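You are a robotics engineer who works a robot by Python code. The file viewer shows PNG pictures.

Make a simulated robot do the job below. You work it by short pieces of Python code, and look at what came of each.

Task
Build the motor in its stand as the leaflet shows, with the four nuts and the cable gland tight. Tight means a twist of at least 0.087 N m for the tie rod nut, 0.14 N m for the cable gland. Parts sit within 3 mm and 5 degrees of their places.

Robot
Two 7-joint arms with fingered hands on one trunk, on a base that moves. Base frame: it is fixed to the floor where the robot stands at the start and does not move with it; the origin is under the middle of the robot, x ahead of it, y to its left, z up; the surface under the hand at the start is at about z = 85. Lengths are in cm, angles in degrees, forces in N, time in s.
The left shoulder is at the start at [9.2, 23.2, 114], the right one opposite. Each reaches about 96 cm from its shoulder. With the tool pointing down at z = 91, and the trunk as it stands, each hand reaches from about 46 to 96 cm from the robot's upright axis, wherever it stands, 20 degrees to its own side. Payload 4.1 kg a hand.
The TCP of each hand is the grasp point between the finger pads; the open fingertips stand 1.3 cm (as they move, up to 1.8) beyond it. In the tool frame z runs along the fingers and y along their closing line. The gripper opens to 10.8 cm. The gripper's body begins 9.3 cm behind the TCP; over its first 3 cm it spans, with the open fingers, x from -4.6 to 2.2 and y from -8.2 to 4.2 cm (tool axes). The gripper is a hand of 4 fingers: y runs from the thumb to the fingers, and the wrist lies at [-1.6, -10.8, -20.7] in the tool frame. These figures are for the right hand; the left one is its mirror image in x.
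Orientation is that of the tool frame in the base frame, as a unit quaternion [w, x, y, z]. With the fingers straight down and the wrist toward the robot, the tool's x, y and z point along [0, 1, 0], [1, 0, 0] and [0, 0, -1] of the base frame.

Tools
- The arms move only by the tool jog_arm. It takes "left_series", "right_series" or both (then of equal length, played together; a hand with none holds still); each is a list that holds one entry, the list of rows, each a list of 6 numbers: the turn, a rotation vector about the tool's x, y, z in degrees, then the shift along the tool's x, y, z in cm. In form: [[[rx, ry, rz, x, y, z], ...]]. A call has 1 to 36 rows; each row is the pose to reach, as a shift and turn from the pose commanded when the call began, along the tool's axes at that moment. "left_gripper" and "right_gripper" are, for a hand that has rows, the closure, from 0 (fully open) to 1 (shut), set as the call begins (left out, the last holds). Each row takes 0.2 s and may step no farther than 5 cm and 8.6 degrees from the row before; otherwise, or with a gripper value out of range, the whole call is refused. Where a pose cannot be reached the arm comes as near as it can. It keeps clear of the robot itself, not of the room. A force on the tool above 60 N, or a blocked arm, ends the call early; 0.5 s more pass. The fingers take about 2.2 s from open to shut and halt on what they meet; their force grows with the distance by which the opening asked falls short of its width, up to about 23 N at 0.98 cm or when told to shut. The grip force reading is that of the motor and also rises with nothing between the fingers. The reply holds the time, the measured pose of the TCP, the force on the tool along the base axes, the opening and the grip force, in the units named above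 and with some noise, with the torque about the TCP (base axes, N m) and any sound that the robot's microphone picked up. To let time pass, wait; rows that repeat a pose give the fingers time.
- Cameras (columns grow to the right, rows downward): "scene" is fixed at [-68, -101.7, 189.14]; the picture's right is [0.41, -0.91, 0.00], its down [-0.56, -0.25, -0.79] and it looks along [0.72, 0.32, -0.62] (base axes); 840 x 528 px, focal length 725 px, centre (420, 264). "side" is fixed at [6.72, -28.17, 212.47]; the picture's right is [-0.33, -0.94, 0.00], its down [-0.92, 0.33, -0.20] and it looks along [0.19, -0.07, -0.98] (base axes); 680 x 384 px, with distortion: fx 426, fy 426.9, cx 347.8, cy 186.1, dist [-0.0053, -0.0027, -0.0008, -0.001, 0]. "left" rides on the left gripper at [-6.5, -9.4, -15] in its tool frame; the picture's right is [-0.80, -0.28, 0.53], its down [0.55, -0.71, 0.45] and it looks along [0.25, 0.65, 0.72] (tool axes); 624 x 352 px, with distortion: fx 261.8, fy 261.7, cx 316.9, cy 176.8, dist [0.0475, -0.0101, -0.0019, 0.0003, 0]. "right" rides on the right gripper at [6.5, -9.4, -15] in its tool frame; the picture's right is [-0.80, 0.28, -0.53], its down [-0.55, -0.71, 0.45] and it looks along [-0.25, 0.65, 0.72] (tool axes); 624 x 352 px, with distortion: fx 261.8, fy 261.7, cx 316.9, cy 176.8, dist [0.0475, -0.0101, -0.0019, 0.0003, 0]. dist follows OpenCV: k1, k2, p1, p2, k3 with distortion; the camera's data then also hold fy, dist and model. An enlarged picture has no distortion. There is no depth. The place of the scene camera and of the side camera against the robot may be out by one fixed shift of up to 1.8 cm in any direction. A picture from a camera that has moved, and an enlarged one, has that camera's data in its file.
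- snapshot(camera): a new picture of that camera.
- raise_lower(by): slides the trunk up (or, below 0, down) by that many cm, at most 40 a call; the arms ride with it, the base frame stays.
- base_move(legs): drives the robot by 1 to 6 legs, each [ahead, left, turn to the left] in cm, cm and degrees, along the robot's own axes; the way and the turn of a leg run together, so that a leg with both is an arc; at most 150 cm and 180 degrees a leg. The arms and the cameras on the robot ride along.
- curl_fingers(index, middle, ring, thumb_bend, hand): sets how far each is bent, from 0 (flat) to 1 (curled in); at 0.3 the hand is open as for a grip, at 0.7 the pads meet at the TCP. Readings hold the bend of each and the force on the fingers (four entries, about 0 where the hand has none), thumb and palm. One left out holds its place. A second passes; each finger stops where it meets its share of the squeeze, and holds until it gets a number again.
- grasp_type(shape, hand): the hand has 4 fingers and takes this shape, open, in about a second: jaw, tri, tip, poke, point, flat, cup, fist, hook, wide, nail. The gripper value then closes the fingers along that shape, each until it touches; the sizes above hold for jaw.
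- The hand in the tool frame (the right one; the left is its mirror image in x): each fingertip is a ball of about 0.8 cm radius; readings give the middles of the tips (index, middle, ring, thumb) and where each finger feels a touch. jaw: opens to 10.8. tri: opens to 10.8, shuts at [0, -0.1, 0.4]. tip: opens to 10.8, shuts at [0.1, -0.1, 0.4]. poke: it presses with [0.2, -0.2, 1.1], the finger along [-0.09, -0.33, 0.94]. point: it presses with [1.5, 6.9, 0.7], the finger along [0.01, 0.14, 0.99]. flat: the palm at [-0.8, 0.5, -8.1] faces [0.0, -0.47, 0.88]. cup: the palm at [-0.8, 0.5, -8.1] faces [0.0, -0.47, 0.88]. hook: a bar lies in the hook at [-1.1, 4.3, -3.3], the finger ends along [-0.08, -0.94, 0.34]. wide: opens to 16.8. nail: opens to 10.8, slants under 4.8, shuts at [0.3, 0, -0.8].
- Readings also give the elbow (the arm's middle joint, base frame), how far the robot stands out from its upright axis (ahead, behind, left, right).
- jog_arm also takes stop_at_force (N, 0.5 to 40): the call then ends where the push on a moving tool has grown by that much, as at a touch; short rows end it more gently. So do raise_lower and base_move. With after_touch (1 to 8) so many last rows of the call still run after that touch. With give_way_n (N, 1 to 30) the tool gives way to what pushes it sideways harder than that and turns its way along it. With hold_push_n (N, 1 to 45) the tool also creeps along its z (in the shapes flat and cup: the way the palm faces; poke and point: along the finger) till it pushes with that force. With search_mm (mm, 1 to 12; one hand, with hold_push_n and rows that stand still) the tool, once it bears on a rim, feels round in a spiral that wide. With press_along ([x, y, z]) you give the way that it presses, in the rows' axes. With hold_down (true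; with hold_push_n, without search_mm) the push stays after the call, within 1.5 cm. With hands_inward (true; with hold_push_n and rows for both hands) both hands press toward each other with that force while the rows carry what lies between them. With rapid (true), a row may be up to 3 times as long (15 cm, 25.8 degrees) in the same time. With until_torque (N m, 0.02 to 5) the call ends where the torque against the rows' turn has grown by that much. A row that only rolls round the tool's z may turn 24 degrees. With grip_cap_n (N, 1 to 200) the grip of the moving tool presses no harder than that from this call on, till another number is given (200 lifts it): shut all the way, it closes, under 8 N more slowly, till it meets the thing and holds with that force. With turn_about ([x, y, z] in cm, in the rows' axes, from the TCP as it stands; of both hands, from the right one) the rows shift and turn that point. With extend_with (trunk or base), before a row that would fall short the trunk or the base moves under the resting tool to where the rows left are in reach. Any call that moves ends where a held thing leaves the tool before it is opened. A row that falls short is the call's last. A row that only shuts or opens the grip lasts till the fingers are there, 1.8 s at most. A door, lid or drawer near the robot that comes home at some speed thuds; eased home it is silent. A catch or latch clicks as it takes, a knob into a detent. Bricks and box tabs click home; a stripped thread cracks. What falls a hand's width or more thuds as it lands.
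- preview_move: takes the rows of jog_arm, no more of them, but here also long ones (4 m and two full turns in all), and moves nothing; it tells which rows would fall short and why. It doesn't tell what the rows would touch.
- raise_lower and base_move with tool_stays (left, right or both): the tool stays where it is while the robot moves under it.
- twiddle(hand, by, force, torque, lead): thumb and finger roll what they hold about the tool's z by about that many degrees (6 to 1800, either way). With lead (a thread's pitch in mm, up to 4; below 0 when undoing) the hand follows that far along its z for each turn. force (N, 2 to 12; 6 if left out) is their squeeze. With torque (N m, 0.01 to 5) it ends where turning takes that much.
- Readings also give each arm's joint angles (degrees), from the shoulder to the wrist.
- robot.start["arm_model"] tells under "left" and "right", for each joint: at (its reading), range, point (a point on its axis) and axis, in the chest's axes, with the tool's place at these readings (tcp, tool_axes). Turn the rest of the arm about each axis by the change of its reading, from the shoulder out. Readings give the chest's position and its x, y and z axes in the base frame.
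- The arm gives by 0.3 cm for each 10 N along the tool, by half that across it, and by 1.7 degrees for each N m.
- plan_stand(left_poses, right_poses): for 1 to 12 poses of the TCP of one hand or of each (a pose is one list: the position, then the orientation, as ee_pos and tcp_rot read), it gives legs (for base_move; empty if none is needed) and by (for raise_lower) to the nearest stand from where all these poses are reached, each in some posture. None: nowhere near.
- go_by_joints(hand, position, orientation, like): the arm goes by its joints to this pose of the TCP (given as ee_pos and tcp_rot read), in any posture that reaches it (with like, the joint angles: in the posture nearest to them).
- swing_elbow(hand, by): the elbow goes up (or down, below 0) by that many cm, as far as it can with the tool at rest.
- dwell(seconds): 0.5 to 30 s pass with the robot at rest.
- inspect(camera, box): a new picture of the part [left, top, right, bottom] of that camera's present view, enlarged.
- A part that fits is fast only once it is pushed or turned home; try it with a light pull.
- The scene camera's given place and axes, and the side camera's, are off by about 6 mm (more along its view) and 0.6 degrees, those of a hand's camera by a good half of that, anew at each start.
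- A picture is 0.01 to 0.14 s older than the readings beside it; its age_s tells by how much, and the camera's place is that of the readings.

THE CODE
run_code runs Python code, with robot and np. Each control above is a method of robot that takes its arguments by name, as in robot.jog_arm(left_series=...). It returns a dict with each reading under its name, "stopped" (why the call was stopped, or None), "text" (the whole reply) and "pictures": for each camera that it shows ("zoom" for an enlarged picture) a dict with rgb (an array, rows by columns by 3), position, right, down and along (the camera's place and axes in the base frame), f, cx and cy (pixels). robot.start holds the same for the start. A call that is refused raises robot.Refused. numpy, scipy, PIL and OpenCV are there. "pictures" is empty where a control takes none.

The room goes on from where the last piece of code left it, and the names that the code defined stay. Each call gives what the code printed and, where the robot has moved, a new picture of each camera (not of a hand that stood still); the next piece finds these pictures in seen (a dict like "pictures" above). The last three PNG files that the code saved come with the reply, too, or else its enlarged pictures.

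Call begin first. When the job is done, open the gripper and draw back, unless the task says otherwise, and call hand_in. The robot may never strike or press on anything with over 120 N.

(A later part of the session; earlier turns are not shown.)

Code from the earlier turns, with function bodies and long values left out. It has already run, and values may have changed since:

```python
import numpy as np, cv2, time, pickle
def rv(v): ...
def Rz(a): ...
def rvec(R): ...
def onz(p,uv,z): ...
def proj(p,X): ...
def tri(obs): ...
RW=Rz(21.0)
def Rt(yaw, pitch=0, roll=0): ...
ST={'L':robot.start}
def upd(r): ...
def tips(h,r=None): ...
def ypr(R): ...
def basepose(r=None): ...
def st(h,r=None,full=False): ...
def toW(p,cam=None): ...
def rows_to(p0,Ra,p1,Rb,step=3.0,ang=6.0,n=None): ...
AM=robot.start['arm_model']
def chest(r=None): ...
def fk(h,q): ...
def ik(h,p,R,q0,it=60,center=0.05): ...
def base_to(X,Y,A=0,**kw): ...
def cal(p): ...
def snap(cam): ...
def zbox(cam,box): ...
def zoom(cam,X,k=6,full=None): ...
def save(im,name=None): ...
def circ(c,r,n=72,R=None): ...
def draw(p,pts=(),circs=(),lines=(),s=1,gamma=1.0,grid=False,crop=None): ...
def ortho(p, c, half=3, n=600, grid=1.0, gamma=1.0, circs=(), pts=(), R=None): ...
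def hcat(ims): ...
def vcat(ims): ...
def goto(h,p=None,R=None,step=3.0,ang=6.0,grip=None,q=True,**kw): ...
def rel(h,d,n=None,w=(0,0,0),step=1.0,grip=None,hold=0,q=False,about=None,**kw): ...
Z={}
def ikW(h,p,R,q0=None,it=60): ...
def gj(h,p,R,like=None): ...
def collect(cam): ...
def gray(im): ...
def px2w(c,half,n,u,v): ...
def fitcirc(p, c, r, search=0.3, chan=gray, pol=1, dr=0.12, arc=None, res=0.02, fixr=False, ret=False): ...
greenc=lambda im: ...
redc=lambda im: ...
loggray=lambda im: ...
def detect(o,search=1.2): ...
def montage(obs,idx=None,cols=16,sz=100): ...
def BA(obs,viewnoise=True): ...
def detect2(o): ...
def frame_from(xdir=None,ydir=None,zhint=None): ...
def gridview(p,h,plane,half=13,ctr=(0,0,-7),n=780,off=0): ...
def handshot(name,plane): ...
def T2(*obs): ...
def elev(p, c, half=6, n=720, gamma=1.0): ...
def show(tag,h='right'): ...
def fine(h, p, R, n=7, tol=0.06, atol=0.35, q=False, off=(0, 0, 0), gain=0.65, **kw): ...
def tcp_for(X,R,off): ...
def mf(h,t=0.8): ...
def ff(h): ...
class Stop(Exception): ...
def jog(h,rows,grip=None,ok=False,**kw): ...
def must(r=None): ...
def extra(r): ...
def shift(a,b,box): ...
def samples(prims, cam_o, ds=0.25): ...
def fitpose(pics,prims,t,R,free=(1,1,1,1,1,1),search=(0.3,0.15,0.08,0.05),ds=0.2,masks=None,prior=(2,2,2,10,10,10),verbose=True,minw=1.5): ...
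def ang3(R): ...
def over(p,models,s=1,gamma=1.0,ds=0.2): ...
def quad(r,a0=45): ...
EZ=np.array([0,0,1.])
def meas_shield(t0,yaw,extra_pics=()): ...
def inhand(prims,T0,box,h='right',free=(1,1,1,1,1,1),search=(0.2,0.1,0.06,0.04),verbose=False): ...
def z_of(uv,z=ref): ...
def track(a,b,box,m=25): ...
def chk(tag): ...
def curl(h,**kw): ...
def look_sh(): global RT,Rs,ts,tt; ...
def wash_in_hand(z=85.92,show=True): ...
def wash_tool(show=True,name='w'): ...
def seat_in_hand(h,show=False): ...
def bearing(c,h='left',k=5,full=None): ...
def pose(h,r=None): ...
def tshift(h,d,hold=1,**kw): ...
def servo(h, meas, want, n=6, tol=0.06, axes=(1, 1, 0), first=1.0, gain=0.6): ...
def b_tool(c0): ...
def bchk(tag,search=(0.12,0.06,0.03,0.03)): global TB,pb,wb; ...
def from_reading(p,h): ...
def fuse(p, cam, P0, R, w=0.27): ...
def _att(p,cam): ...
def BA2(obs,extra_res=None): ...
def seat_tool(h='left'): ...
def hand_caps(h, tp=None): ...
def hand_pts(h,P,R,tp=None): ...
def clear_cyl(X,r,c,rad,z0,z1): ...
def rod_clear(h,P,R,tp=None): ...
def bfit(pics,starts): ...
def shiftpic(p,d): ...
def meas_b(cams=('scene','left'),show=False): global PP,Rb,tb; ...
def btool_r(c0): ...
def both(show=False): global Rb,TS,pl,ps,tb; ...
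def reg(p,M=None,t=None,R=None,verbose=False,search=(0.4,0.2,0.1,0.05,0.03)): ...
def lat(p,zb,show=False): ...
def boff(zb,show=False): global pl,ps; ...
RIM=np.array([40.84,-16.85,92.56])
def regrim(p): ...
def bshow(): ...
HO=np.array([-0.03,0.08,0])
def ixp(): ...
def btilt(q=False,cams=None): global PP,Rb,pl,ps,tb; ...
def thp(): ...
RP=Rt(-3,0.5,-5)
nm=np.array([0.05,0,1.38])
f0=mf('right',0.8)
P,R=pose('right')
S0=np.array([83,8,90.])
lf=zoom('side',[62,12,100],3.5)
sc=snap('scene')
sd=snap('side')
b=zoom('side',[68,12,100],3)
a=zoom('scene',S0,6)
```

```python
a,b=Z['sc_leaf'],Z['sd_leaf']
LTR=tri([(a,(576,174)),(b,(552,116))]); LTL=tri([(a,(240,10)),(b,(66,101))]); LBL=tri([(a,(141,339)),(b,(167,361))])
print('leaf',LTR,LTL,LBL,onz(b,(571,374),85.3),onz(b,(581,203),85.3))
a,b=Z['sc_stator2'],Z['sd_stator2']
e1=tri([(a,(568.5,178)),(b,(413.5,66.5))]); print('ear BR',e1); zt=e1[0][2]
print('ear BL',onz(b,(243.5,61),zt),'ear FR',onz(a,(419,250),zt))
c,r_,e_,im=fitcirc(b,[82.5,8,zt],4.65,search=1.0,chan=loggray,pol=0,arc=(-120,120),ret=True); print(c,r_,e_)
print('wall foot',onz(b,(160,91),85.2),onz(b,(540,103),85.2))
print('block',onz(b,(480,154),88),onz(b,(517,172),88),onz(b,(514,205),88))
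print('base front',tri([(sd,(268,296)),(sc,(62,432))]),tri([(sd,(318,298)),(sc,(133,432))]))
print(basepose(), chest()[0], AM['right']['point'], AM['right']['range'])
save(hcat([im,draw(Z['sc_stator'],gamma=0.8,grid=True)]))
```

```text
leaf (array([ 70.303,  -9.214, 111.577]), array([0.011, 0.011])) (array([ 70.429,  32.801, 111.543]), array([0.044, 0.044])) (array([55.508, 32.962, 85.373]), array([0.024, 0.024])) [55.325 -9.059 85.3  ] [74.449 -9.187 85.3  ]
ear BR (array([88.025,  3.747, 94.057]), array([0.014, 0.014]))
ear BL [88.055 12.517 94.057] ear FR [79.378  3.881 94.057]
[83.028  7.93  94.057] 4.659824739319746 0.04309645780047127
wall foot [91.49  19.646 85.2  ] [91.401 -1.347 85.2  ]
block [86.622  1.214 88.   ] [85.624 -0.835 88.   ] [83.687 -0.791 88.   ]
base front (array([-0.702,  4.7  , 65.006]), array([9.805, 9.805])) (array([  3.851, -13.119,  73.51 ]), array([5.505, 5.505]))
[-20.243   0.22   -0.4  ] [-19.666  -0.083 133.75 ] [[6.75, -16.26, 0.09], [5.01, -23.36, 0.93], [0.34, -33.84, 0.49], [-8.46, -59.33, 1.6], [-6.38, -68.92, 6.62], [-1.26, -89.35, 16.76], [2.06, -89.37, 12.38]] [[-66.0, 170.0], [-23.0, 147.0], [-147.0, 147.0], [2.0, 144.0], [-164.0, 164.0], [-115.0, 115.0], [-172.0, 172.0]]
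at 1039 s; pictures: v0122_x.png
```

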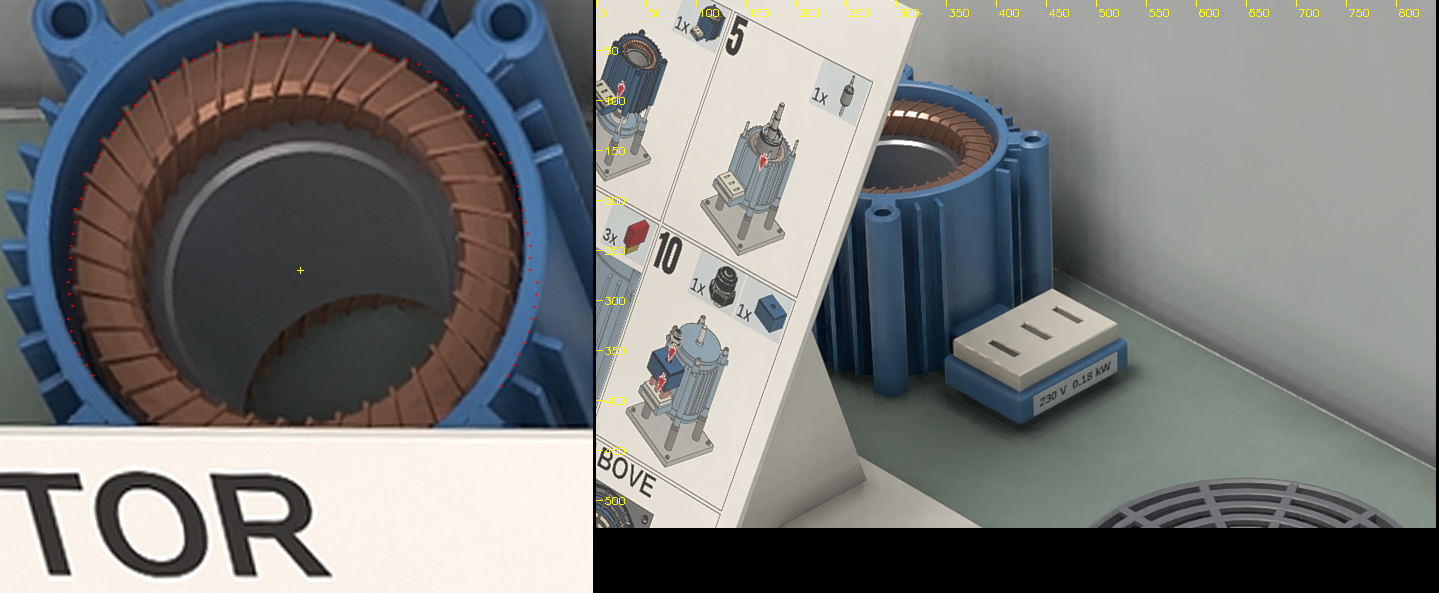

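```python
a=Z['sc_stator']; print(onz(a,(458,269),85.2),onz(a,(836,467),85.2)); print(onz(sd,(293,297),30),onz(sd,(293,379),30))
code='''
STC=np.array([83.67,8.15,94.06])
def seg(a,b,r,ds=1.5):
    n=max(2,int(np.linalg.norm(b-a)/ds)); return np.linspace(a,b,n),np.full(n,r)
def arm_pts(h,q,c=None,C=None,tp=None):
    if c is None: c,C=chest()
    p,R,P,A=fk(h,q); P=c+P@C.T; p=c+C@p; R=C@R
    S=[seg(P[1],P[3],7.0),seg(P[3],P[4],6.5),seg(P[4],P[5],4.8),seg(P[5],P[6],5.3)]
    X,r=hand_pts(h,p,R,tp); return np.vstack([s[0] for s in S]),np.concatenate([s[1] for s in S]),X,r,P
def d_leaf(X):
    a=np.array([55.4,85.3]); b=np.array([70.35,111.55]); t=np.clip((X[:,[0,2]]-a)@(b-a)/((b-a)@(b-a)),0,1); d=np.linalg.norm(X[:,[0,2]]-(a+np.outer(t,b-a)),axis=1)
    dy=np.maximum(0,np.maximum(-9.2-X[:,1],X[:,1]-32.8)); return np.hypot(d,dy)-0.3
OBS={'motor':([40.84,-16.85],6.9,85,104.7),'rotor':([43,25],2.8,85,104.5)}
def clear(h,q,c=None,C=None,tp=None):
    Xa,ra,Xh,rh,P=arm_pts(h,q,c,C,tp); o={}
    o['leafA']=(d_leaf(Xa)-ra).min(); o['leafH']=(d_leaf(Xh)-rh).min(); o['wall']=min((91.2-Xa[:,0]-ra).min(),(91.2-Xh[:,0]-rh).min())
    k=Xa[:,0]+ra>22; o['table']=(Xa[k,2]-ra[k]-89).min() if k.any() else 99
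    for n,(cc,rad,z0,z1) in OBS.items(): o[n]=clear_cyl(Xa,ra,cc,rad,z0,z1)
    return {k:round(float(v),1) for k,v in o.items()}
def chest_at(X,Y,A,z):
    c,C=chest(); b=basepose(); Rr=Rz(A-b[2]); d=Rr@(c-np.array([b[0],b[1],0])); return np.array([X+d[0],Y+d[1],z]),Rr@C
def ik_at(h,p,R,cC,q0):
    c,C=cC; q,e,m,P=ik(h,C.T@(np.array(p,float)-c),C.T@R,q0); return q,e,m,c+P@C.T
def cnow(h): 
    o=clear(h,ST['L'][h+'_joint angles']); print(h,o,'elb',np.round(RW@np.array(ST['L'][h+'_elbow']),1)); return o
'''
open('lib15.py','w').write(code); exec(code)
cnow('left'); cnow('right'); st('left',full=True); st('right',full=True)
for (X,Y,A,z) in [(8,-5,0,134),(12,-5,0,138),(12,5,0,138),(15,8,0,142),(8,-10,20,134),(12,0,15,138)]:
    cC=chest_at(X,Y,A,z)
    q,e,m,P=ik_at('right',[82.7,8.15,91],Rt(90),cC,[60,50,-15,70,88,-75,0]); print((X,Y,A,z),np.round(q),round(e,2),round(m),np.round(P[3]),clear('right',q,*cC))
    q,e,m,P=ik_at('left',[82.7,8.15,91],Rt(-90),cC,[60,50,15,70,-88,-75,0]); print('      L',np.round(q),round(e,2),round(m),np.round(P[3]),clear('left',q,*cC))
```

```text
[91.059  5.753 85.2  ] [ 91.026 -17.243  85.2  ]
[ 7.144 -1.683 30.   ] [-24.578  -3.412  30.   ]
left {'leafA': 34.8, 'leafH': 27.3, 'wall': 49.7, 'table': 33.9, 'motor': 34.3, 'rotor': 19.6} elb [ 13.3  53.1 132.5]
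right {'leafA': 63.1, 'leafH': 54.1, 'wall': 48.3, 'table': 37.3, 'motor': 42.4, 'rotor': 69.8} elb [ -2.5 -58.2 119.9]
L p [ 35.83  13.66 111.82] ypr [-60.4  -0.2   0.1] F [0.3 0.6 0.3] T [-0.    0.01 -0.01] w 1.32 g 0.0 stop: None
   tips [[-0.28, 1.4, -0.69], [0.95, -0.52, -5.08], [2.73, -0.85, -5.96], [-0.1, -1.5, -0.9]] ff [0.0, 0.1, 0.0, 0.0, 0.0, 0.1] bend [0.72, 0.93, 0.95, 0.3] q [62.1, 67.2, -61.8, 129.2, 74.1, -53.4, 17.6] elb [ 13.3  53.1 132.5]
R p [ 37.8  -57.81 116.3 ] ypr [14.8  0.5 -0.3] F [ 0.6  0.1 -1. ] T [ 0.01 -0.04  0.  ] w 0.67 g 0.1 stop: None
   tips [[0.09, 0.97, 0.49], [-0.89, -0.34, -5.01], [-2.67, -0.83, -5.99], [0.13, -1.11, 0.28]] ff [0.0, 0.0, 0.0, 0.1, 0.0, 0.1] bend [0.67, 0.93, 0.95, 0.67] q [17.2, 64.4, 13.8, 101.9, 71.3, -86.0, -3.5] elb [ -2.5 -58.2 119.9]
(8, -5, 0, 134) [ 77.  -9. -50.   8.  94. -61. -74.] 3.71 6 [ 50. -12. 125.] {'leafA': -1.0, 'leafH': 3.0, 'wall': 5.1, 'table': 12.6, 'motor': 13.5, 'rotor': 32.5}
      L [  89.    6.  147.   19. -163. -107.  172.] 84.79 0 [ 55.  14. 131.] {'leafA': 12.0, 'leafH': 3.6, 'wall': -2.3, 'table': 29.2, 'motor': 30.3, 'rotor': 21.8}
(12, -5, 0, 138) [ 68.  -3. -56.  27.  91. -56. -63.] 0.83 20 [ 55. -17. 124.] {'leafA': 0.2, 'leafH': 5.2, 'wall': 2.4, 'table': 13.0, 'motor': 13.4, 'rotor': 36.4}
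      L [  82.   10.  147.    2. -159. -115.  172.] 85.19 0 [ 59.  18. 131.] {'leafA': 13.0, 'leafH': 8.2, 'wall': -6.5, 'table': 31.9, 'motor': 34.0, 'rotor': 22.6}
(12, 5, 0, 138) [ 63.  14. -62.  50.  94. -56. -58.] 0.0 37 [ 56. -19. 122.] {'leafA': 0.0, 'leafH': 5.8, 'wall': 1.6, 'table': 13.0, 'motor': 12.4, 'rotor': 37.7}
      L [  75.    5.  135.    2. -164. -115.  127.] 108.64 0 [ 57.  27. 126.] {'leafA': 6.4, 'leafH': 8.5, 'wall': -5.3, 'table': 24.5, 'motor': 37.9, 'rotor': 17.5}
(15, 8, 0, 142) [ 56.  19. -63.  58.  90. -54. -56.] 0.0 42 [ 57. -20. 123.] {'leafA': 0.5, 'leafH': 5.8, 'wall': 1.6, 'table': 13.0, 'motor': 13.7, 'rotor': 38.7}
      L [  73.    5.  147.    3. -164. -115.  148.] 101.1 0 [ 60.  29. 129.] {'leafA': 8.4, 'leafH': 9.1, 'wall': -6.8, 'table': 24.3, 'motor': 42.1, 'rotor': 20.9}
(8, -10, 20, 134) [ 59.  26. -55.  57.  86. -54. -41.] 0.0 49 [ 59. -25. 119.] {'leafA': 0.5, 'leafH': 5.8, 'wall': 1.6, 'table': 13.0, 'motor': 12.0, 'rotor': 40.0}
      L [  82.   -3.  141.    2. -164. -115.  136.] 99.08 0 [ 46.  20. 125.] {'leafA': 4.0, 'leafH': -0.1, 'wall': 7.2, 'table': 25.5, 'motor': 29.3, 'rotor': 14.2}
(12, 0, 15, 138) [ 51.  31. -56.  71.  83. -54. -41.] 0.0 54 [ 60. -25. 119.] {'leafA': 0.7, 'leafH': 5.8, 'wall': 1.6, 'table': 13.0, 'motor': 12.8, 'rotor': 40.0}
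      L [  84.  -10.  131.   19. -164. -108.  120.] 111.25 0 [ 52.  21. 130.] {'leafA': 9.1, 'leafH': 5.5, 'wall': 1.3, 'table': 27.0, 'motor': 34.3, 'rotor': 19.3}
at 1039 s; pictures: none, as the robot has not moved
```

```python
goto('left',[35.8,13.6,124],Rt(-60)); goto('left',[36,32,126],Rt(-45))
goto('right',[38,-52,124],Rt(30))
upd(robot.raise_lower(by=4)); cnow('left'); cnow('right')
base_to(-2,-5,-0.4); must(); cnow('left'); cnow('right')
```

```text
left {'leafA': 46.7, 'leafH': 36.2, 'wall': 49.4, 'table': 52.0, 'motor': 59.4, 'rotor': 39.1} elb [  0.   59.2 147.2]
right {'leafA': 63.5, 'leafH': 52.2, 'wall': 47.4, 'table': 46.0, 'motor': 46.0, 'rotor': 71.2} elb [  1.8 -58.1 128.4]
base [-2.13 -4.96 -0.5 ] None 
left {'leafA': 34.9, 'leafH': 23.7, 'wall': 31.2, 'table': 48.5, 'motor': 47.1, 'rotor': 37.5} elb [ 18.5  54.  147.5]
right {'leafA': 60.0, 'leafH': 49.8, 'wall': 29.4, 'table': 32.4, 'motor': 36.5, 'rotor': 64.0} elb [ 19.9 -63.4 128.4]
at 1048 s; pictures: scene, right, left, side
```

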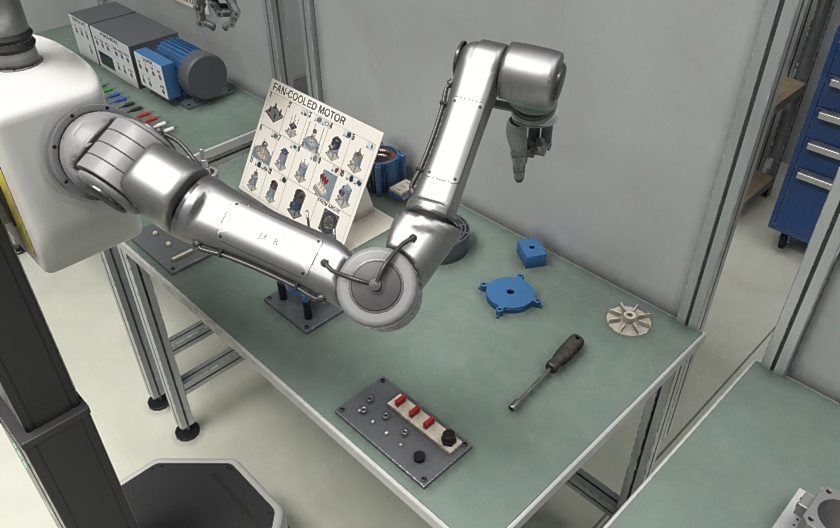

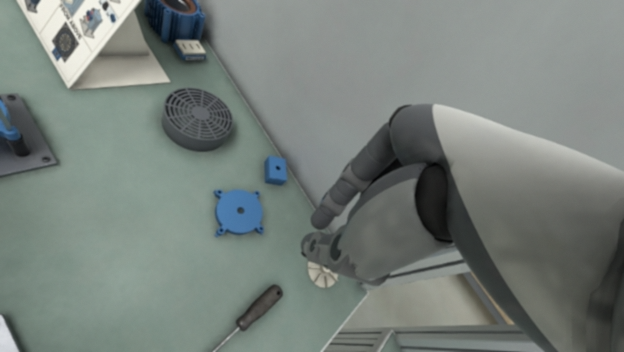

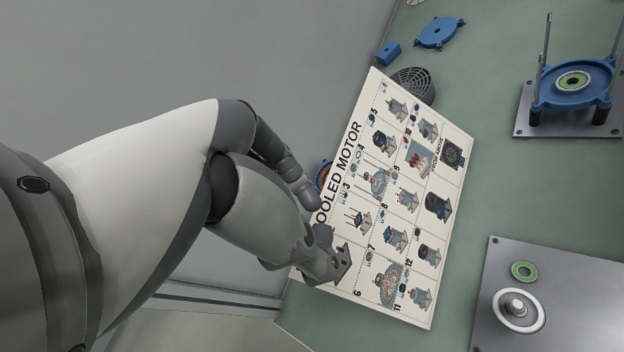

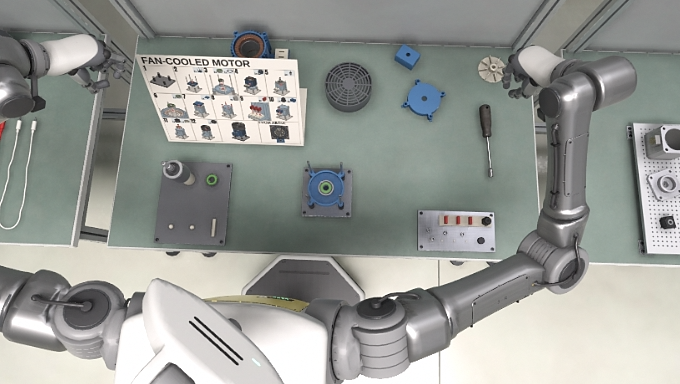

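```python
base_to(11,-3,10); must(); cnow('left'); cnow('right'); st('left'); st('right',full=True); print(chest()[0])
cC=chest()
for tgt,R in (([82.7,8.15,91.5],Rt(90)),([83.5,4.0,91.5],Rt(90)),([83.5,4.0,91.5],Rt(90,-8)),([82.7,8.15,91.5],Rt(95,-5))):
    for q0 in ([60,30,-60,70,85,-55,-45],[60,60,-15,70,50,-55,-20],[70,80,20,70,30,-55,0]):
        q,e,m,P=ik_at('right',tgt,R,cC,q0); print(tgt,np.round(q),round(e,2),round(m),np.round(P[3]),np.round(P[5]),np.round(P[6]),clear('right',q,*cC))
```

```text
base [11.28 -3.66 10.  ] None 
left {'leafA': 34.1, 'leafH': 20.6, 'wall': 24.9, 'table': 43.0, 'motor': 45.0, 'rotor': 35.2} elb [ 20.5  58.7 147.3]
right {'leafA': 45.8, 'leafH': 37.0, 'wall': 7.5, 'table': 32.3, 'motor': 26.4, 'rotor': 53.9} elb [ 43.4 -56.6 128.1]
L p [ 60.87  38.3  130.09] ypr [-34.6   0.1   0.1] F [-0.4 -0.5 -1. ] T [-0.01  0.04 -0.01] w 1.32 g 0.1 stop: None
R p [ 78.09 -43.72 127.78] ypr [40.4 -0.3  0.1] F [-0.4  1.  -0.1] T [ 0.02 -0.02  0.  ] w 0.67 g 0.1 stop: None
   tips [[0.09, 0.97, 0.49], [-0.89, -0.34, -5.01], [-2.67, -0.83, -5.99], [0.13, -1.11, 0.28]] ff [0.0, 0.1, 0.0, 0.0, 0.0, 0.1] bend [0.67, 0.93, 0.95, 0.67] q [28.6, 67.6, 10.8, 102.3, 83.4, -94.6, -8.1] elb [ 43.4 -56.6 128.1]
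[ 11.636  -3.106 137.76 ]
[82.7, 8.15, 91.5] [ 62.  22. -65.  57.  93. -50. -47.] 0.0 45 [ 59. -24. 123.] [ 84.  -3. 112.] [ 84.   1. 108.] {'leafA': 1.4, 'leafH': 5.6, 'wall': 1.6, 'table': 13.5, 'motor': 14.6, 'rotor': 40.0}
[82.7, 8.15, 91.5] [ 60.  20. -60.  57.  89. -53. -47.] 0.0 43 [ 58. -23. 121.] [ 84.  -3. 112.] [ 84.   1. 108.] {'leafA': 0.8, 'leafH': 5.6, 'wall': 1.6, 'table': 13.5, 'motor': 13.4, 'rotor': 40.0}
[82.7, 8.15, 91.5] [ 57.  19. -54.  57.  83. -57. -47.] 0.0 42 [ 58. -23. 120.] [ 84.  -3. 112.] [ 84.   1. 108.] {'leafA': -0.1, 'leafH': 5.6, 'wall': 1.6, 'table': 13.5, 'motor': 11.6, 'rotor': 39.8}
[83.5, 4.0, 91.5] [ 60.  26. -63.  59.  94. -52. -50.] 0.0 49 [ 59. -27. 122.] [ 85.  -7. 112.] [ 85.  -4. 108.] {'leafA': 3.4, 'leafH': 6.3, 'wall': 0.8, 'table': 13.5, 'motor': 15.1, 'rotor': 42.9}
[83.5, 4.0, 91.5] [ 58.  24. -58.  59.  89. -55. -50.] 0.0 47 [ 58. -26. 121.] [ 85.  -7. 112.] [ 85.  -4. 108.] {'leafA': 2.8, 'leafH': 6.3, 'wall': 0.8, 'table': 13.5, 'motor': 13.7, 'rotor': 42.9}
[83.5, 4.0, 91.5] [ 55.  22. -50.  59.  83. -60. -50.] 0.0 45 [ 57. -26. 119.] [ 85.  -7. 112.] [ 85.  -4. 108.] {'leafA': 2.0, 'leafH': 6.3, 'wall': 0.8, 'table': 13.5, 'motor': 11.7, 'rotor': 42.5}
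[83.5, 4.0, 91.5] [ 64.  24. -69.  58.  91. -54. -43.] 0.0 47 [ 60. -24. 124.] [ 85.  -4. 114.] [ 85.  -1. 109.] {'leafA': 3.1, 'leafH': 5.7, 'wall': 0.8, 'table': 14.4, 'motor': 16.2, 'rotor': 41.7}
[83.5, 4.0, 91.5] [ 61.  23. -64.  58.  86. -57. -43.] 0.0 46 [ 59. -24. 123.] [ 85.  -4. 114.] [ 85.  -1. 109.] {'leafA': 2.5, 'leafH': 5.7, 'wall': 0.8, 'table': 14.4, 'motor': 14.8, 'rotor': 41.7}
[83.5, 4.0, 91.5] [ 59.  21. -57.  57.  80. -61. -44.] 0.0 44 [ 58. -24. 121.] [ 85.  -4. 114.] [ 85.  -1. 109.] {'leafA': 1.7, 'leafH': 5.7, 'wall': 0.8, 'table': 14.4, 'motor': 13.2, 'rotor': 41.4}
[82.7, 8.15, 91.5] [ 65.  18. -67.  51.  95. -55. -51.] 0.0 41 [ 59. -21. 124.] [ 85.  -1. 113.] [ 85.   2. 108.] {'leafA': 2.2, 'leafH': 5.8, 'wall': 0.8, 'table': 14.1, 'motor': 15.4, 'rotor': 39.7}
[82.7, 8.15, 91.5] [ 63.  18. -63.  51.  91. -57. -51.] 0.0 41 [ 59. -21. 123.] [ 85.  -1. 113.] [ 85.   2. 108.] {'leafA': 1.6, 'leafH': 5.8, 'wall': 0.8, 'table': 14.1, 'motor': 14.5, 'rotor': 39.6}
[82.7, 8.15, 91.5] [ 61.  16. -58.  51.  85. -60. -52.] 0.0 39 [ 58. -21. 122.] [ 85.  -1. 113.] [ 85.   2. 108.] {'leafA': 0.9, 'leafH': 5.8, 'wall': 0.8, 'table': 14.1, 'motor': 13.2, 'rotor': 38.9}
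at 1051 s; pictures: scene, right, left, side
```

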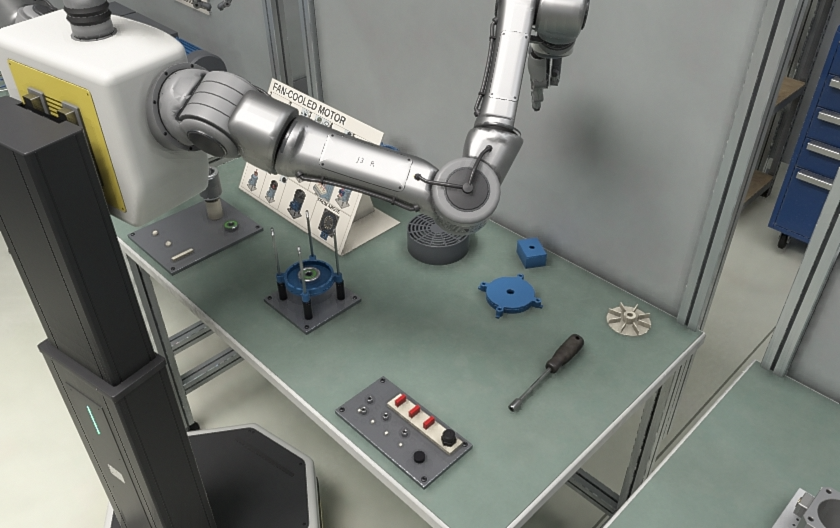

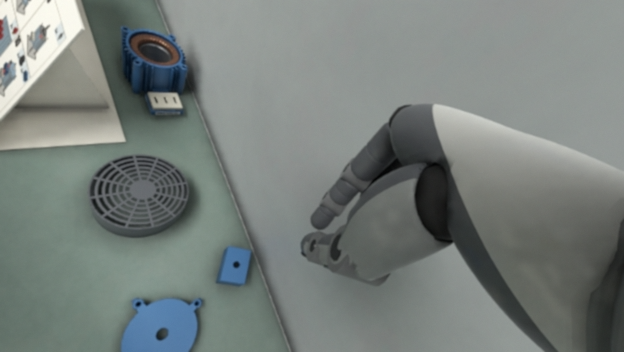

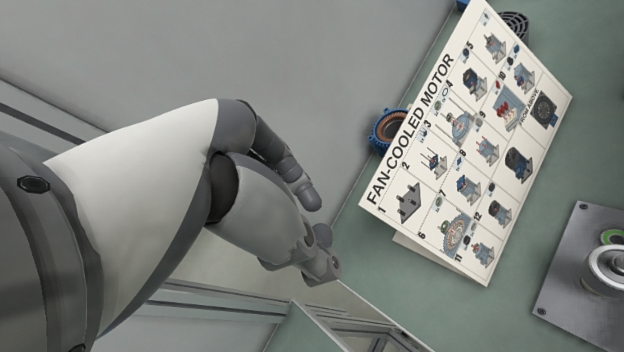

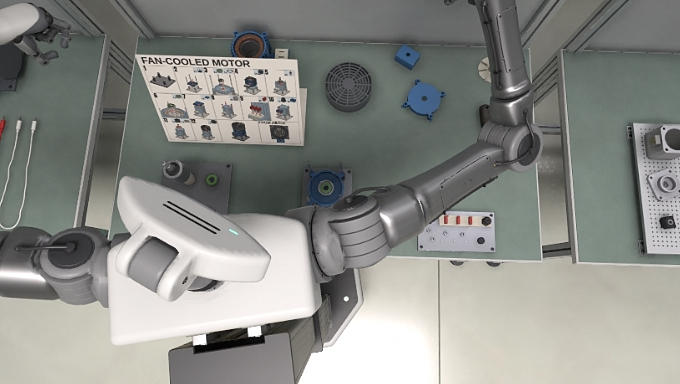

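```python
goto('right',[74,-32,112],Rt(75)); cnow('right'); st('right',full=True)
def armover(p,h='right'):
    Xa,ra,Xh,rh,P=arm_pts(h,ST['L'][h+'_joint angles']); im=draw(p); ov=im.copy()
    for X,r in list(zip(Xa,ra))[::2]:
        dep=(X-p['position'])@p['along']; uv=proj(p,X); cv2.circle(ov,(int(uv[0]),int(uv[1])),int(r*p['f']/dep),(255,0,0),1,cv2.LINE_AA)
    im=cv2.addWeighted(im,.6,ov,.4,0)
    for X in P: uv=proj(p,X); cv2.drawMarker(im,(int(uv[0]),int(uv[1])),(255,255,0),cv2.MARKER_CROSS,8,1)
    return im
Xa,ra,Xh,rh,P=arm_pts('right',ST['L']['right_joint angles'])
a=zoom('scene',(P[4]+P[6])/2,2.5); b=zoom('side',(P[4]+P[6])/2,2)
save(hcat([armover(a),armover(b)])); print(np.round(P,1)); print(AM['right']['axis'])
```

```text
right {'leafA': 29.1, 'leafH': 18.1, 'wall': 12.1, 'table': 23.5, 'motor': 21.9, 'rotor': 54.0} elb [ 42.4 -52.9 119.3]
R p [ 73.99 -31.89 112.05] ypr [75.3 -0.1  0.1] F [0.6 0.  0.4] T [-0.    0.03 -0.02] w 0.67 g 0.1 stop: None
   tips [[0.09, 0.97, 0.49], [-0.89, -0.34, -5.01], [-2.67, -0.83, -5.99], [0.13, -1.11, 0.28]] ff [0.1, 0.0, 0.0, 0.0, 0.0, 0.0] bend [0.67, 0.93, 0.95, 0.67] q [22.0, 55.3, 0.7, 109.0, 87.5, -91.0, -33.8] elb [ 42.4 -52.9 119.3]
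[[ 21.1 -17.9 137.8]
 [ 23.2 -25.  138. ]
 [ 28.2 -33.5 132.1]
 [ 42.6 -52.6 119.5]
 [ 52.2 -49.3 123.8]
 [ 72.5 -42.4 133.2]
 [ 73.3 -39.2 128.8]]
[[-0.0007, -0.9545, 0.2982], [-0.6051, 0.2378, 0.7598], [-0.4065, -0.9128, -0.0381], [-0.6283, 0.249, 0.737], [0.3972, -0.7119, 0.5792], [-0.5835, -0.683, -0.4394], [0.6044, -0.0039, -0.7966]]
at 1053 s; pictures: scene, right, side, v0123_x.png
```

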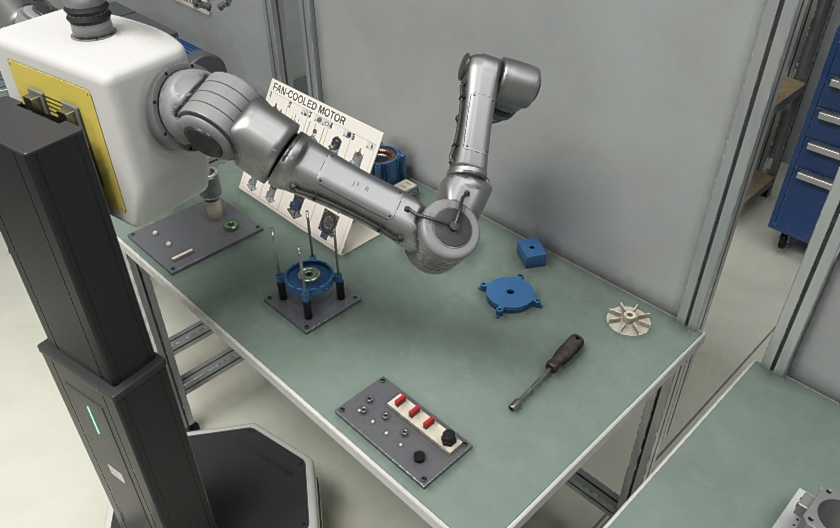

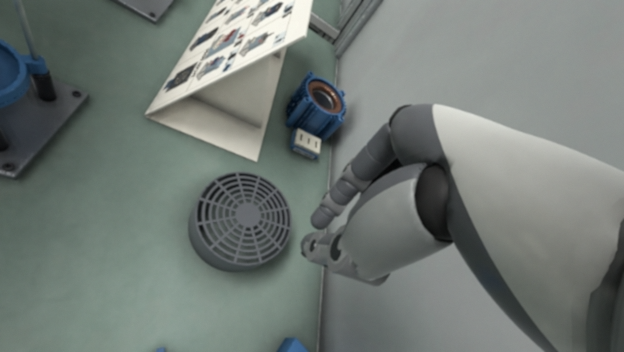

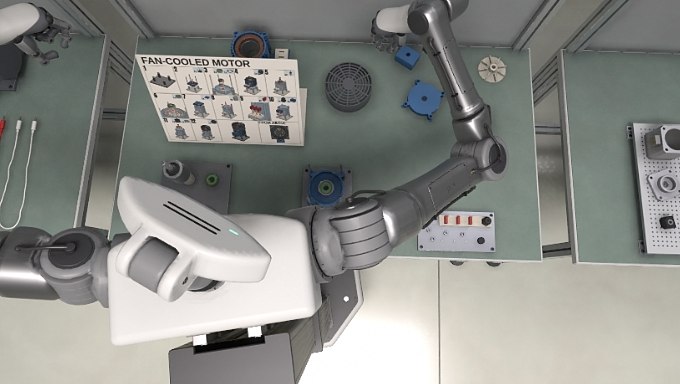

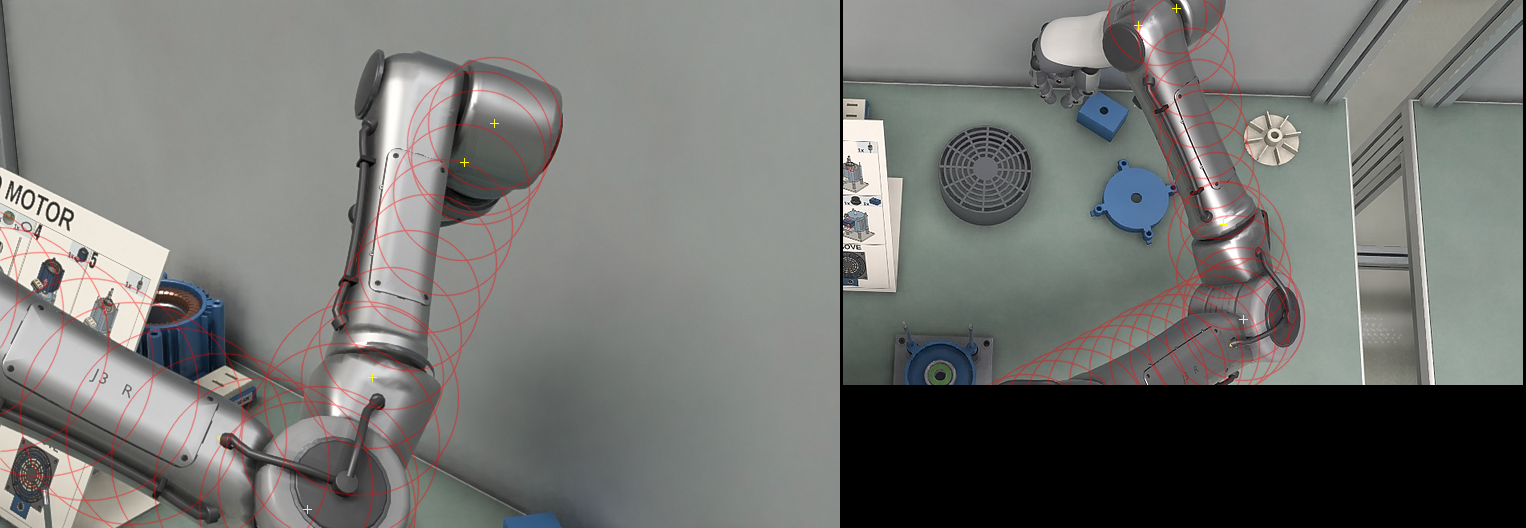

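```python
q=ST['L']['right_joint angles']; c,C=chest(); p_,R_,P,A=fk('right',q); P=c+P@C.T; A=A@C.T
print(A[5],proj(a,P[5]+7*A[5]),proj(a,P[5]-7*A[5]), A[3], proj(a,P[3]+7*A[3]),proj(a,P[3]-7*A[3]))
cap=tri([(a,(371,84)),(b,(281,46))]); print('cap',cap,(cap[0]-P[5])@A[5]); cap2=tri([(a,(347,484)),(b,(443,316))]); print(cap2,(cap2[0]-P[3])@A[3])
ql=ST['L']['left_joint angles']; p_,R_,Pl,Al=fk('left',ql); print(AM['left']['axis'],AM['left']['point'],AM['left']['at'],AM['right']['at'])
```

```text
[ 0.691 -0.642 -0.331] [583.058 151.196] [404.694  94.709] [-0.136 -0.615  0.777] [348.244 473.016] [270.301 542.638]
cap (array([ 65.79 , -36.307, 136.338]), array([0.032, 0.032])) -9.60335895663618
(array([ 42.16 , -56.072, 123.372]), array([0.186, 0.186])) 5.209009771589175
[[0.0007, -0.9562, -0.2929], [-0.0568, -0.2924, 0.9546], [-0.9646, -0.2304, -0.128], [0.2009, -0.3284, -0.9229], [-0.0461, 0.9379, -0.3437], [-0.7713, -0.2521, -0.5844], [-0.6045, 0.003, 0.7966]] [[6.75, 16.88, 0.0], [8.91, 23.56, 2.18], [19.99, 26.21, 3.65], [46.38, 29.5, 8.22], [49.96, 19.94, 12.4], [56.02, 0.53, 23.92], [59.35, 0.51, 19.54]] [93.13, 32.09, -52.79, 97.33, 62.15, -104.07, 75.59] [-52.89, 76.53, 91.97, 62.21, 97.32, -102.62, -47.08]
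at 1053 s; pictures: none, as the robot has not moved
```

```python
code='''
SG5={'right':-1,'left':-1}
def arm_pts(h,q,c=None,C=None,tp=None):
    if c is None: c,C=chest()
    p,R,P,A=fk(h,q); P=c+P@C.T; A=A@C.T; p=c+C@p; R=C@R; a=SG5[h]*A[5]
    S=[seg(P[1],P[2],7.5),seg(P[2],P[3],6.0),seg(P[3]-2*A[3],P[3]+2*A[3],6.3),seg(P[3],P[4],5.0),seg(P[4],P[5]+6.2*a,4.0),seg(P[4]+4.5*a,P[5]+9.5*a,1.2),seg(P[5]+6.3*a,P[5]-1.2*a,4.9),seg(P[5],P[6],4.5)]
    X,r=hand_pts(h,p,R,tp); return np.vstack([s[0] for s in S]),np.concatenate([s[1] for s in S]),X,r,P
'''
open('lib15.py','a').write(code); exec(code)
save(hcat([armover(a),armover(b)]))
cC=chest()
for tgt,R in (([82.7,8.15,91.5],Rt(90)),([83.5,4.0,91.5],Rt(90)),([83.5,4.0,91.5],Rt(90,-8)),([82.7,8.15,91.5],Rt(95,-5))):
    for q0 in ([70,40,-90,70,110,-55,-45],[60,30,-60,70,85,-55,-45],[70,80,20,70,30,-55,0]):
        q,e,m,P=ik_at('right',tgt,R,cC,q0); print(tgt,np.round(q),round(e,2),round(m),np.round(P[3]),clear('right',q,*cC))
```

```text
[82.7, 8.15, 91.5] [ 64.  22. -71.  57.  99. -48. -47.] 0.0 45 [ 60. -24. 124.] {'leafA': 2.8, 'leafH': 5.6, 'wall': 1.2, 'table': 14.3, 'motor': 15.0, 'rotor': 37.7}
[82.7, 8.15, 91.5] [ 62.  22. -65.  57.  93. -50. -47.] 0.0 45 [ 59. -24. 123.] {'leafA': 2.1, 'leafH': 5.6, 'wall': 1.2, 'table': 14.3, 'motor': 13.6, 'rotor': 37.7}
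[82.7, 8.15, 91.5] [ 57.  19. -54.  57.  83. -57. -47.] 0.0 42 [ 58. -23. 120.] {'leafA': 0.6, 'leafH': 5.6, 'wall': 1.2, 'table': 14.3, 'motor': 10.4, 'rotor': 37.7}
[83.5, 4.0, 91.5] [ 62.  27. -69.  59. 100. -49. -50.] 0.0 50 [ 60. -27. 124.] {'leafA': 3.6, 'leafH': 6.3, 'wall': 0.4, 'table': 14.3, 'motor': 15.8, 'rotor': 40.8}
[83.5, 4.0, 91.5] [ 60.  26. -63.  59.  94. -52. -50.] 0.0 49 [ 59. -27. 122.] {'leafA': 3.0, 'leafH': 6.3, 'wall': 0.4, 'table': 14.3, 'motor': 14.2, 'rotor': 40.8}
[83.5, 4.0, 91.5] [ 55.  22. -50.  59.  83. -60. -50.] 0.0 45 [ 57. -26. 119.] {'leafA': 1.6, 'leafH': 6.3, 'wall': 0.4, 'table': 14.3, 'motor': 10.5, 'rotor': 40.8}
[83.5, 4.0, 91.5] [ 66.  25. -75.  58.  96. -51. -44.] 0.0 48 [ 60. -24. 126.] {'leafA': 4.0, 'leafH': 5.7, 'wall': 0.3, 'table': 15.2, 'motor': 16.9, 'rotor': 38.9}
[83.5, 4.0, 91.5] [ 64.  24. -69.  58.  91. -54. -43.] 0.0 47 [ 60. -24. 124.] {'leafA': 3.3, 'leafH': 5.7, 'wall': 0.3, 'table': 15.2, 'motor': 15.3, 'rotor': 38.9}
[83.5, 4.0, 91.5] [ 59.  21. -57.  57.  80. -61. -44.] 0.0 44 [ 58. -24. 121.] {'leafA': 1.9, 'leafH': 5.7, 'wall': 0.3, 'table': 15.2, 'motor': 12.0, 'rotor': 38.9}
[82.7, 8.15, 91.5] [ 66.  19. -71.  51.  99. -53. -52.] 0.0 42 [ 60. -21. 125.] {'leafA': 3.7, 'leafH': 5.8, 'wall': 0.4, 'table': 14.9, 'motor': 15.4, 'rotor': 37.5}
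[82.7, 8.15, 91.5] [ 65.  19. -67.  52.  95. -55. -51.] 0.0 42 [ 59. -21. 124.] {'leafA': 3.2, 'leafH': 5.8, 'wall': 0.4, 'table': 14.9, 'motor': 14.4, 'rotor': 37.5}
[82.7, 8.15, 91.5] [ 61.  17. -58.  51.  85. -60. -51.] 0.0 40 [ 58. -21. 122.] {'leafA': 2.0, 'leafH': 5.8, 'wall': 0.4, 'table': 14.9, 'motor': 12.0, 'rotor': 37.5}
at 1053 s; pictures: v0124_x.png
```

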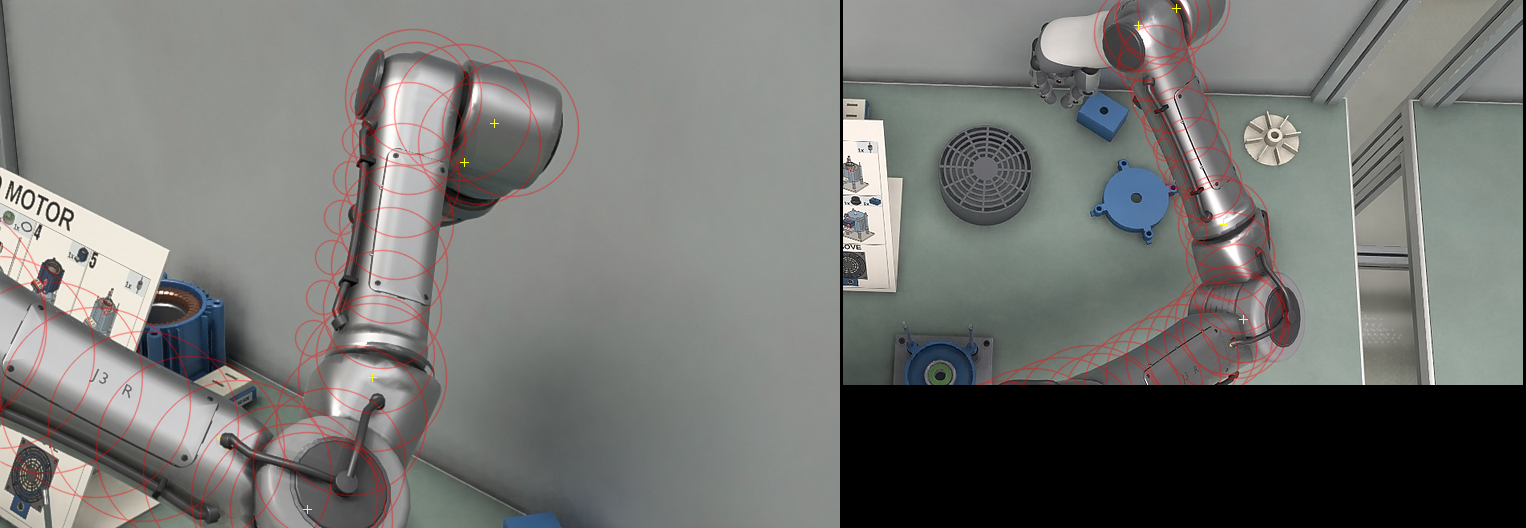

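```python
code='''
def ggoto(h,p,R=None,seglen=4.0,lim=0.8,step=1.5,ang=4.0,**kw):
    # guarded move: short segments, clearance checked on the real joint angles after each
    p=np.array(p,float); p0,Ra=pose(h); R=Ra if R is None else R; w=rvec(Ra.T@R)
    n=max(1,int(np.ceil(max(np.linalg.norm(p-p0)/seglen,np.linalg.norm(w)/10))))
    for i in range(1,n+1):
        pi=p0+(p-p0)*i/n; Ri=Ra@rv(w*i/n); q,e,m,P=ikW(h,pi,Ri,it=6); o=clear(h,q)
        if min(o.values())<lim: print('predicted tight',i,n,o); cnow(h); raise Stop('tight')
        r=goto(h,pi,Ri,step=step,ang=ang,**kw); must(r)
    st(h); return cnow(h)
'''
open('lib15.py','a').write(code); exec(code)
upd(robot.grasp_type(shape='wide',hand='right')); jog('right',[[0]*6]*4,grip=0.2,grip_cap_n=200); ff('right')
ggoto('right',[80,-15,108],Rt(85),seglen=6)
ggoto('right',[82.3,3,104],Rt(86))
st('right',full=True)
pr=zoom('right',STC,2.5); Z['r_st1']=pr; save(draw(pr,s=2,gamma=0.8,circs=[(STC,5.15),(STC,4.65)],pts=[STC+q for q in quad(6.2)]))
```

```text
tips [[0.9, 7.46, -0.46], [-1.07, 7.6, -0.47], [-2.7, 7.5, -0.83], [-0.89, -7.36, -0.47]] ff [0.0, 0.0, 0.1, 0.0, 0.1, 0.0] w 13.45 g 0.0
R p [ 79.93 -15.14 107.92] ypr [85.2 -0.2  0.3] F [ 0.1  0.3 -0.1] T [-0.02 -0.03  0.03] w 13.4 g 0.1 stop: None
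right {'leafA': 16.3, 'leafH': 7.5, 'wall': 4.9, 'table': 20.9, 'motor': 15.4, 'rotor': 52.5} elb [ 51.7 -41.8 118. ]
R p [ 82.28   3.19 104.04] ypr [86.2  0.1  0.2] F [ 0.5 -0.7 -0.2] T [0.02 0.04 0.  ] w 13.4 g 0.0 stop: None
right {'leafA': 7.4, 'leafH': 7.6, 'wall': 2.2, 'table': 20.6, 'motor': 8.9, 'rotor': 43.6} elb [ 56.  -27.5 117.4]
R p [ 82.28   3.19 104.04] ypr [86.2  0.1  0.2] F [ 0.5 -0.7 -0.2] T [0.02 0.04 0.  ] w 13.4 g 0.0 stop: None
   tips [[0.93, 7.43, -0.44], [-1.07, 7.6, -0.47], [-2.7, 7.5, -0.83], [-0.89, -7.36, -0.47]] ff [0.1, 0.1, 0.0, 0.0, 0.1, 0.1] bend [0.24, 0.24, 0.23, 0.0] q [49.5, 22.0, -29.5, 81.1, 65.9, -80.1, -33.3] elb [ 56.  -27.5 117.4]
at 1067 s; pictures: scene, right, side, v0125_x.png
```

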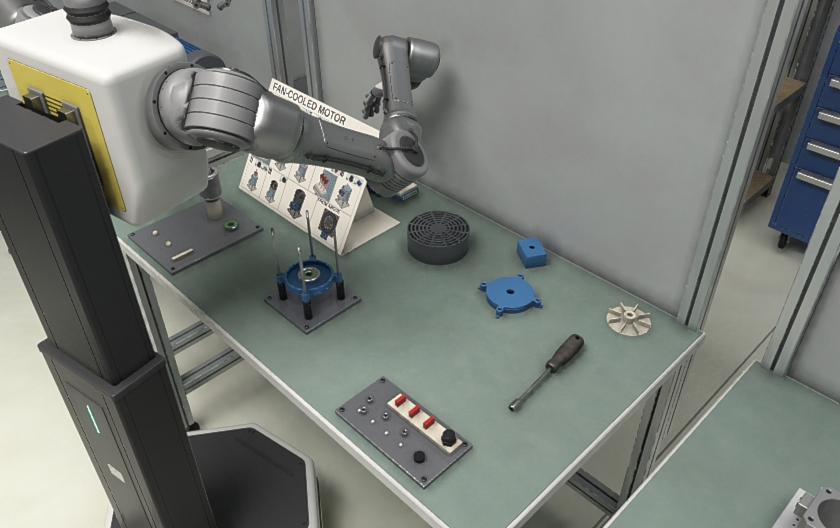

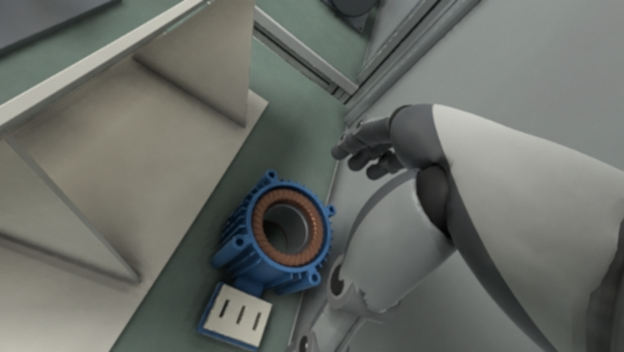

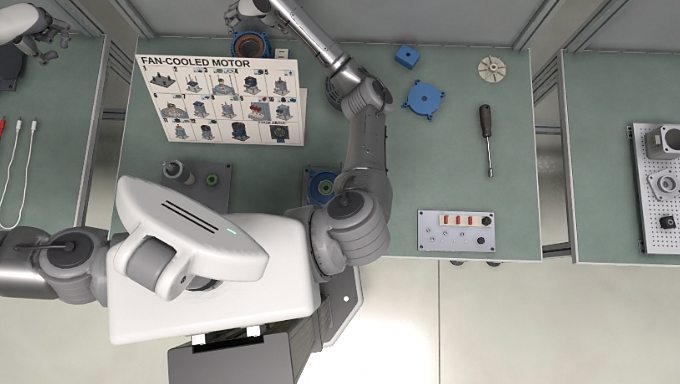

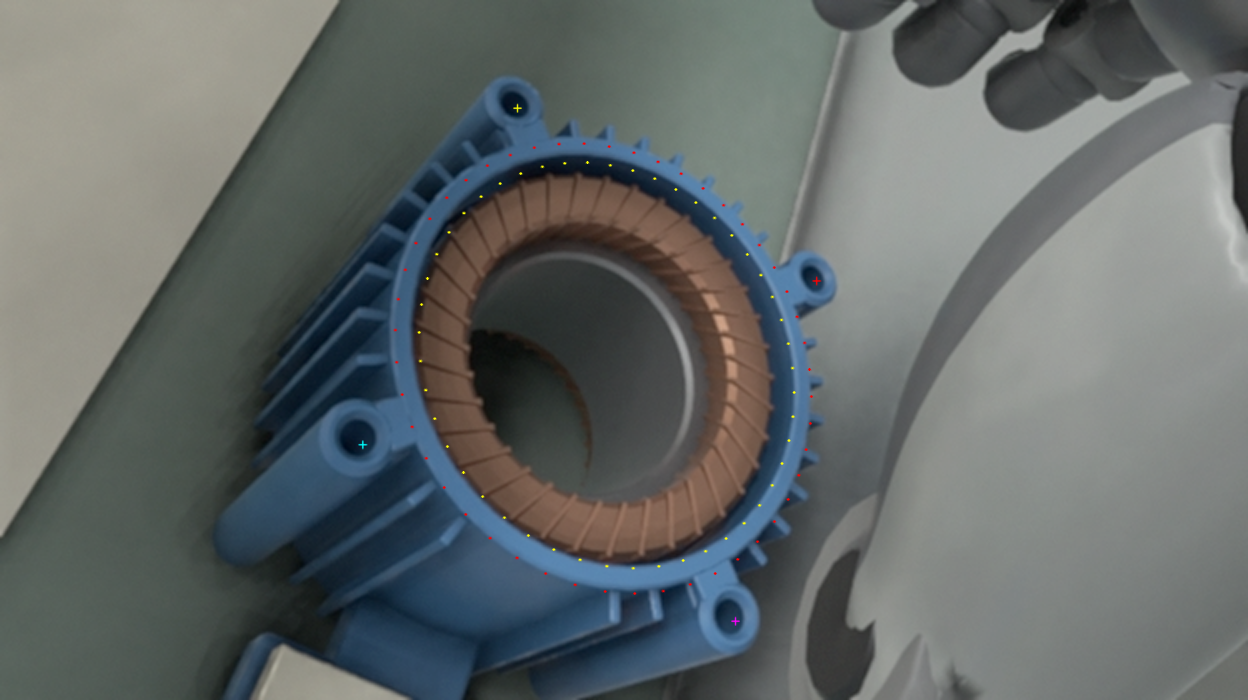

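```python
M_STT=[('c',[0,0,0],5.13),('c',[0,0,0],4.66)]+[('c',q,0.7) for q in quad(6.2)]+[('c',q,0.47) for q in quad(6.2)]
t_s,R_s=fitpose([pr,Z['sd_stator2'],Z['sc_stator2']],M_STT,STC,np.eye(3),free=(1,1,1,0,0,1),search=(0.3,0.15,0.08,0.04),ds=0.12)
t_r,R_r=fitpose([pr],M_STT,t_s,R_s,free=(1,1,0,0,0,1),search=(0.2,0.1,0.05),ds=0.12)
r=upd(robot.swing_elbow(hand='right',by=7)); cnow('right')
jog('right',[[0]*6]*3,grip=0.16); ff('right')
RS=Rt(87,0,0); offS=np.array([-0.95,-0.35,0])
G=np.r_[t_r[:2],92.0]
ggoto('right',tcp_for(G+EZ*5.5,RS,offS),RS,seglen=3)
pr=zoom('right',STC,2); Ph,Rh=pr['hand']; t_r,R_r=fitpose([pr],M_STT,t_r,R_r,free=(1,1,0,0,0,1),search=(0.2,0.1,0.05),ds=0.12); print(Rh.T@(t_r-Ph))
save(over(pr,[(M_STT,t_r,R_r)],s=2,gamma=0.8))
```

```text
fit t [83.75  8.18 93.95] yaw/tilt [-0.39  0.    0.  ] inliers 540/2253
fit t [83.68  8.24 93.95] yaw/tilt [-0.4  0.   0. ] inliers 218/751
right {'leafA': 10.5, 'leafH': 7.6, 'wall': 2.1, 'table': 27.0, 'motor': 17.6, 'rotor': 43.4} elb [ 58.7 -32.3 124.1]
  tips [[0.91, 7.83, -0.76], [-1.0, 7.83, -0.57], [-2.82, 7.83, -1.01], [-1.04, -7.76, -0.58]] ff [0.0, 0.0, 0.0, 0.0, 0.1, 0.1] w 14.19 g 0.0
R p [82.58  8.7  97.45] ypr [86.7 -0.   0. ] F [ 0.  -0.1  0.9] T [0.04 0.03 0.02] w 14.19 g 0.0 stop: None
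right {'leafA': 4.6, 'leafH': 3.6, 'wall': 1.8, 'table': 20.5, 'motor': 13.1, 'rotor': 38.1} elb [ 58.5 -25.9 121.4]
fit t [83.47  8.25 93.95] yaw/tilt [-0.31  0.    0.  ] inliers 237/731
[-0.932 -0.468  3.544]
at 1072 s; pictures: scene, right, side, v0126_x.png
```

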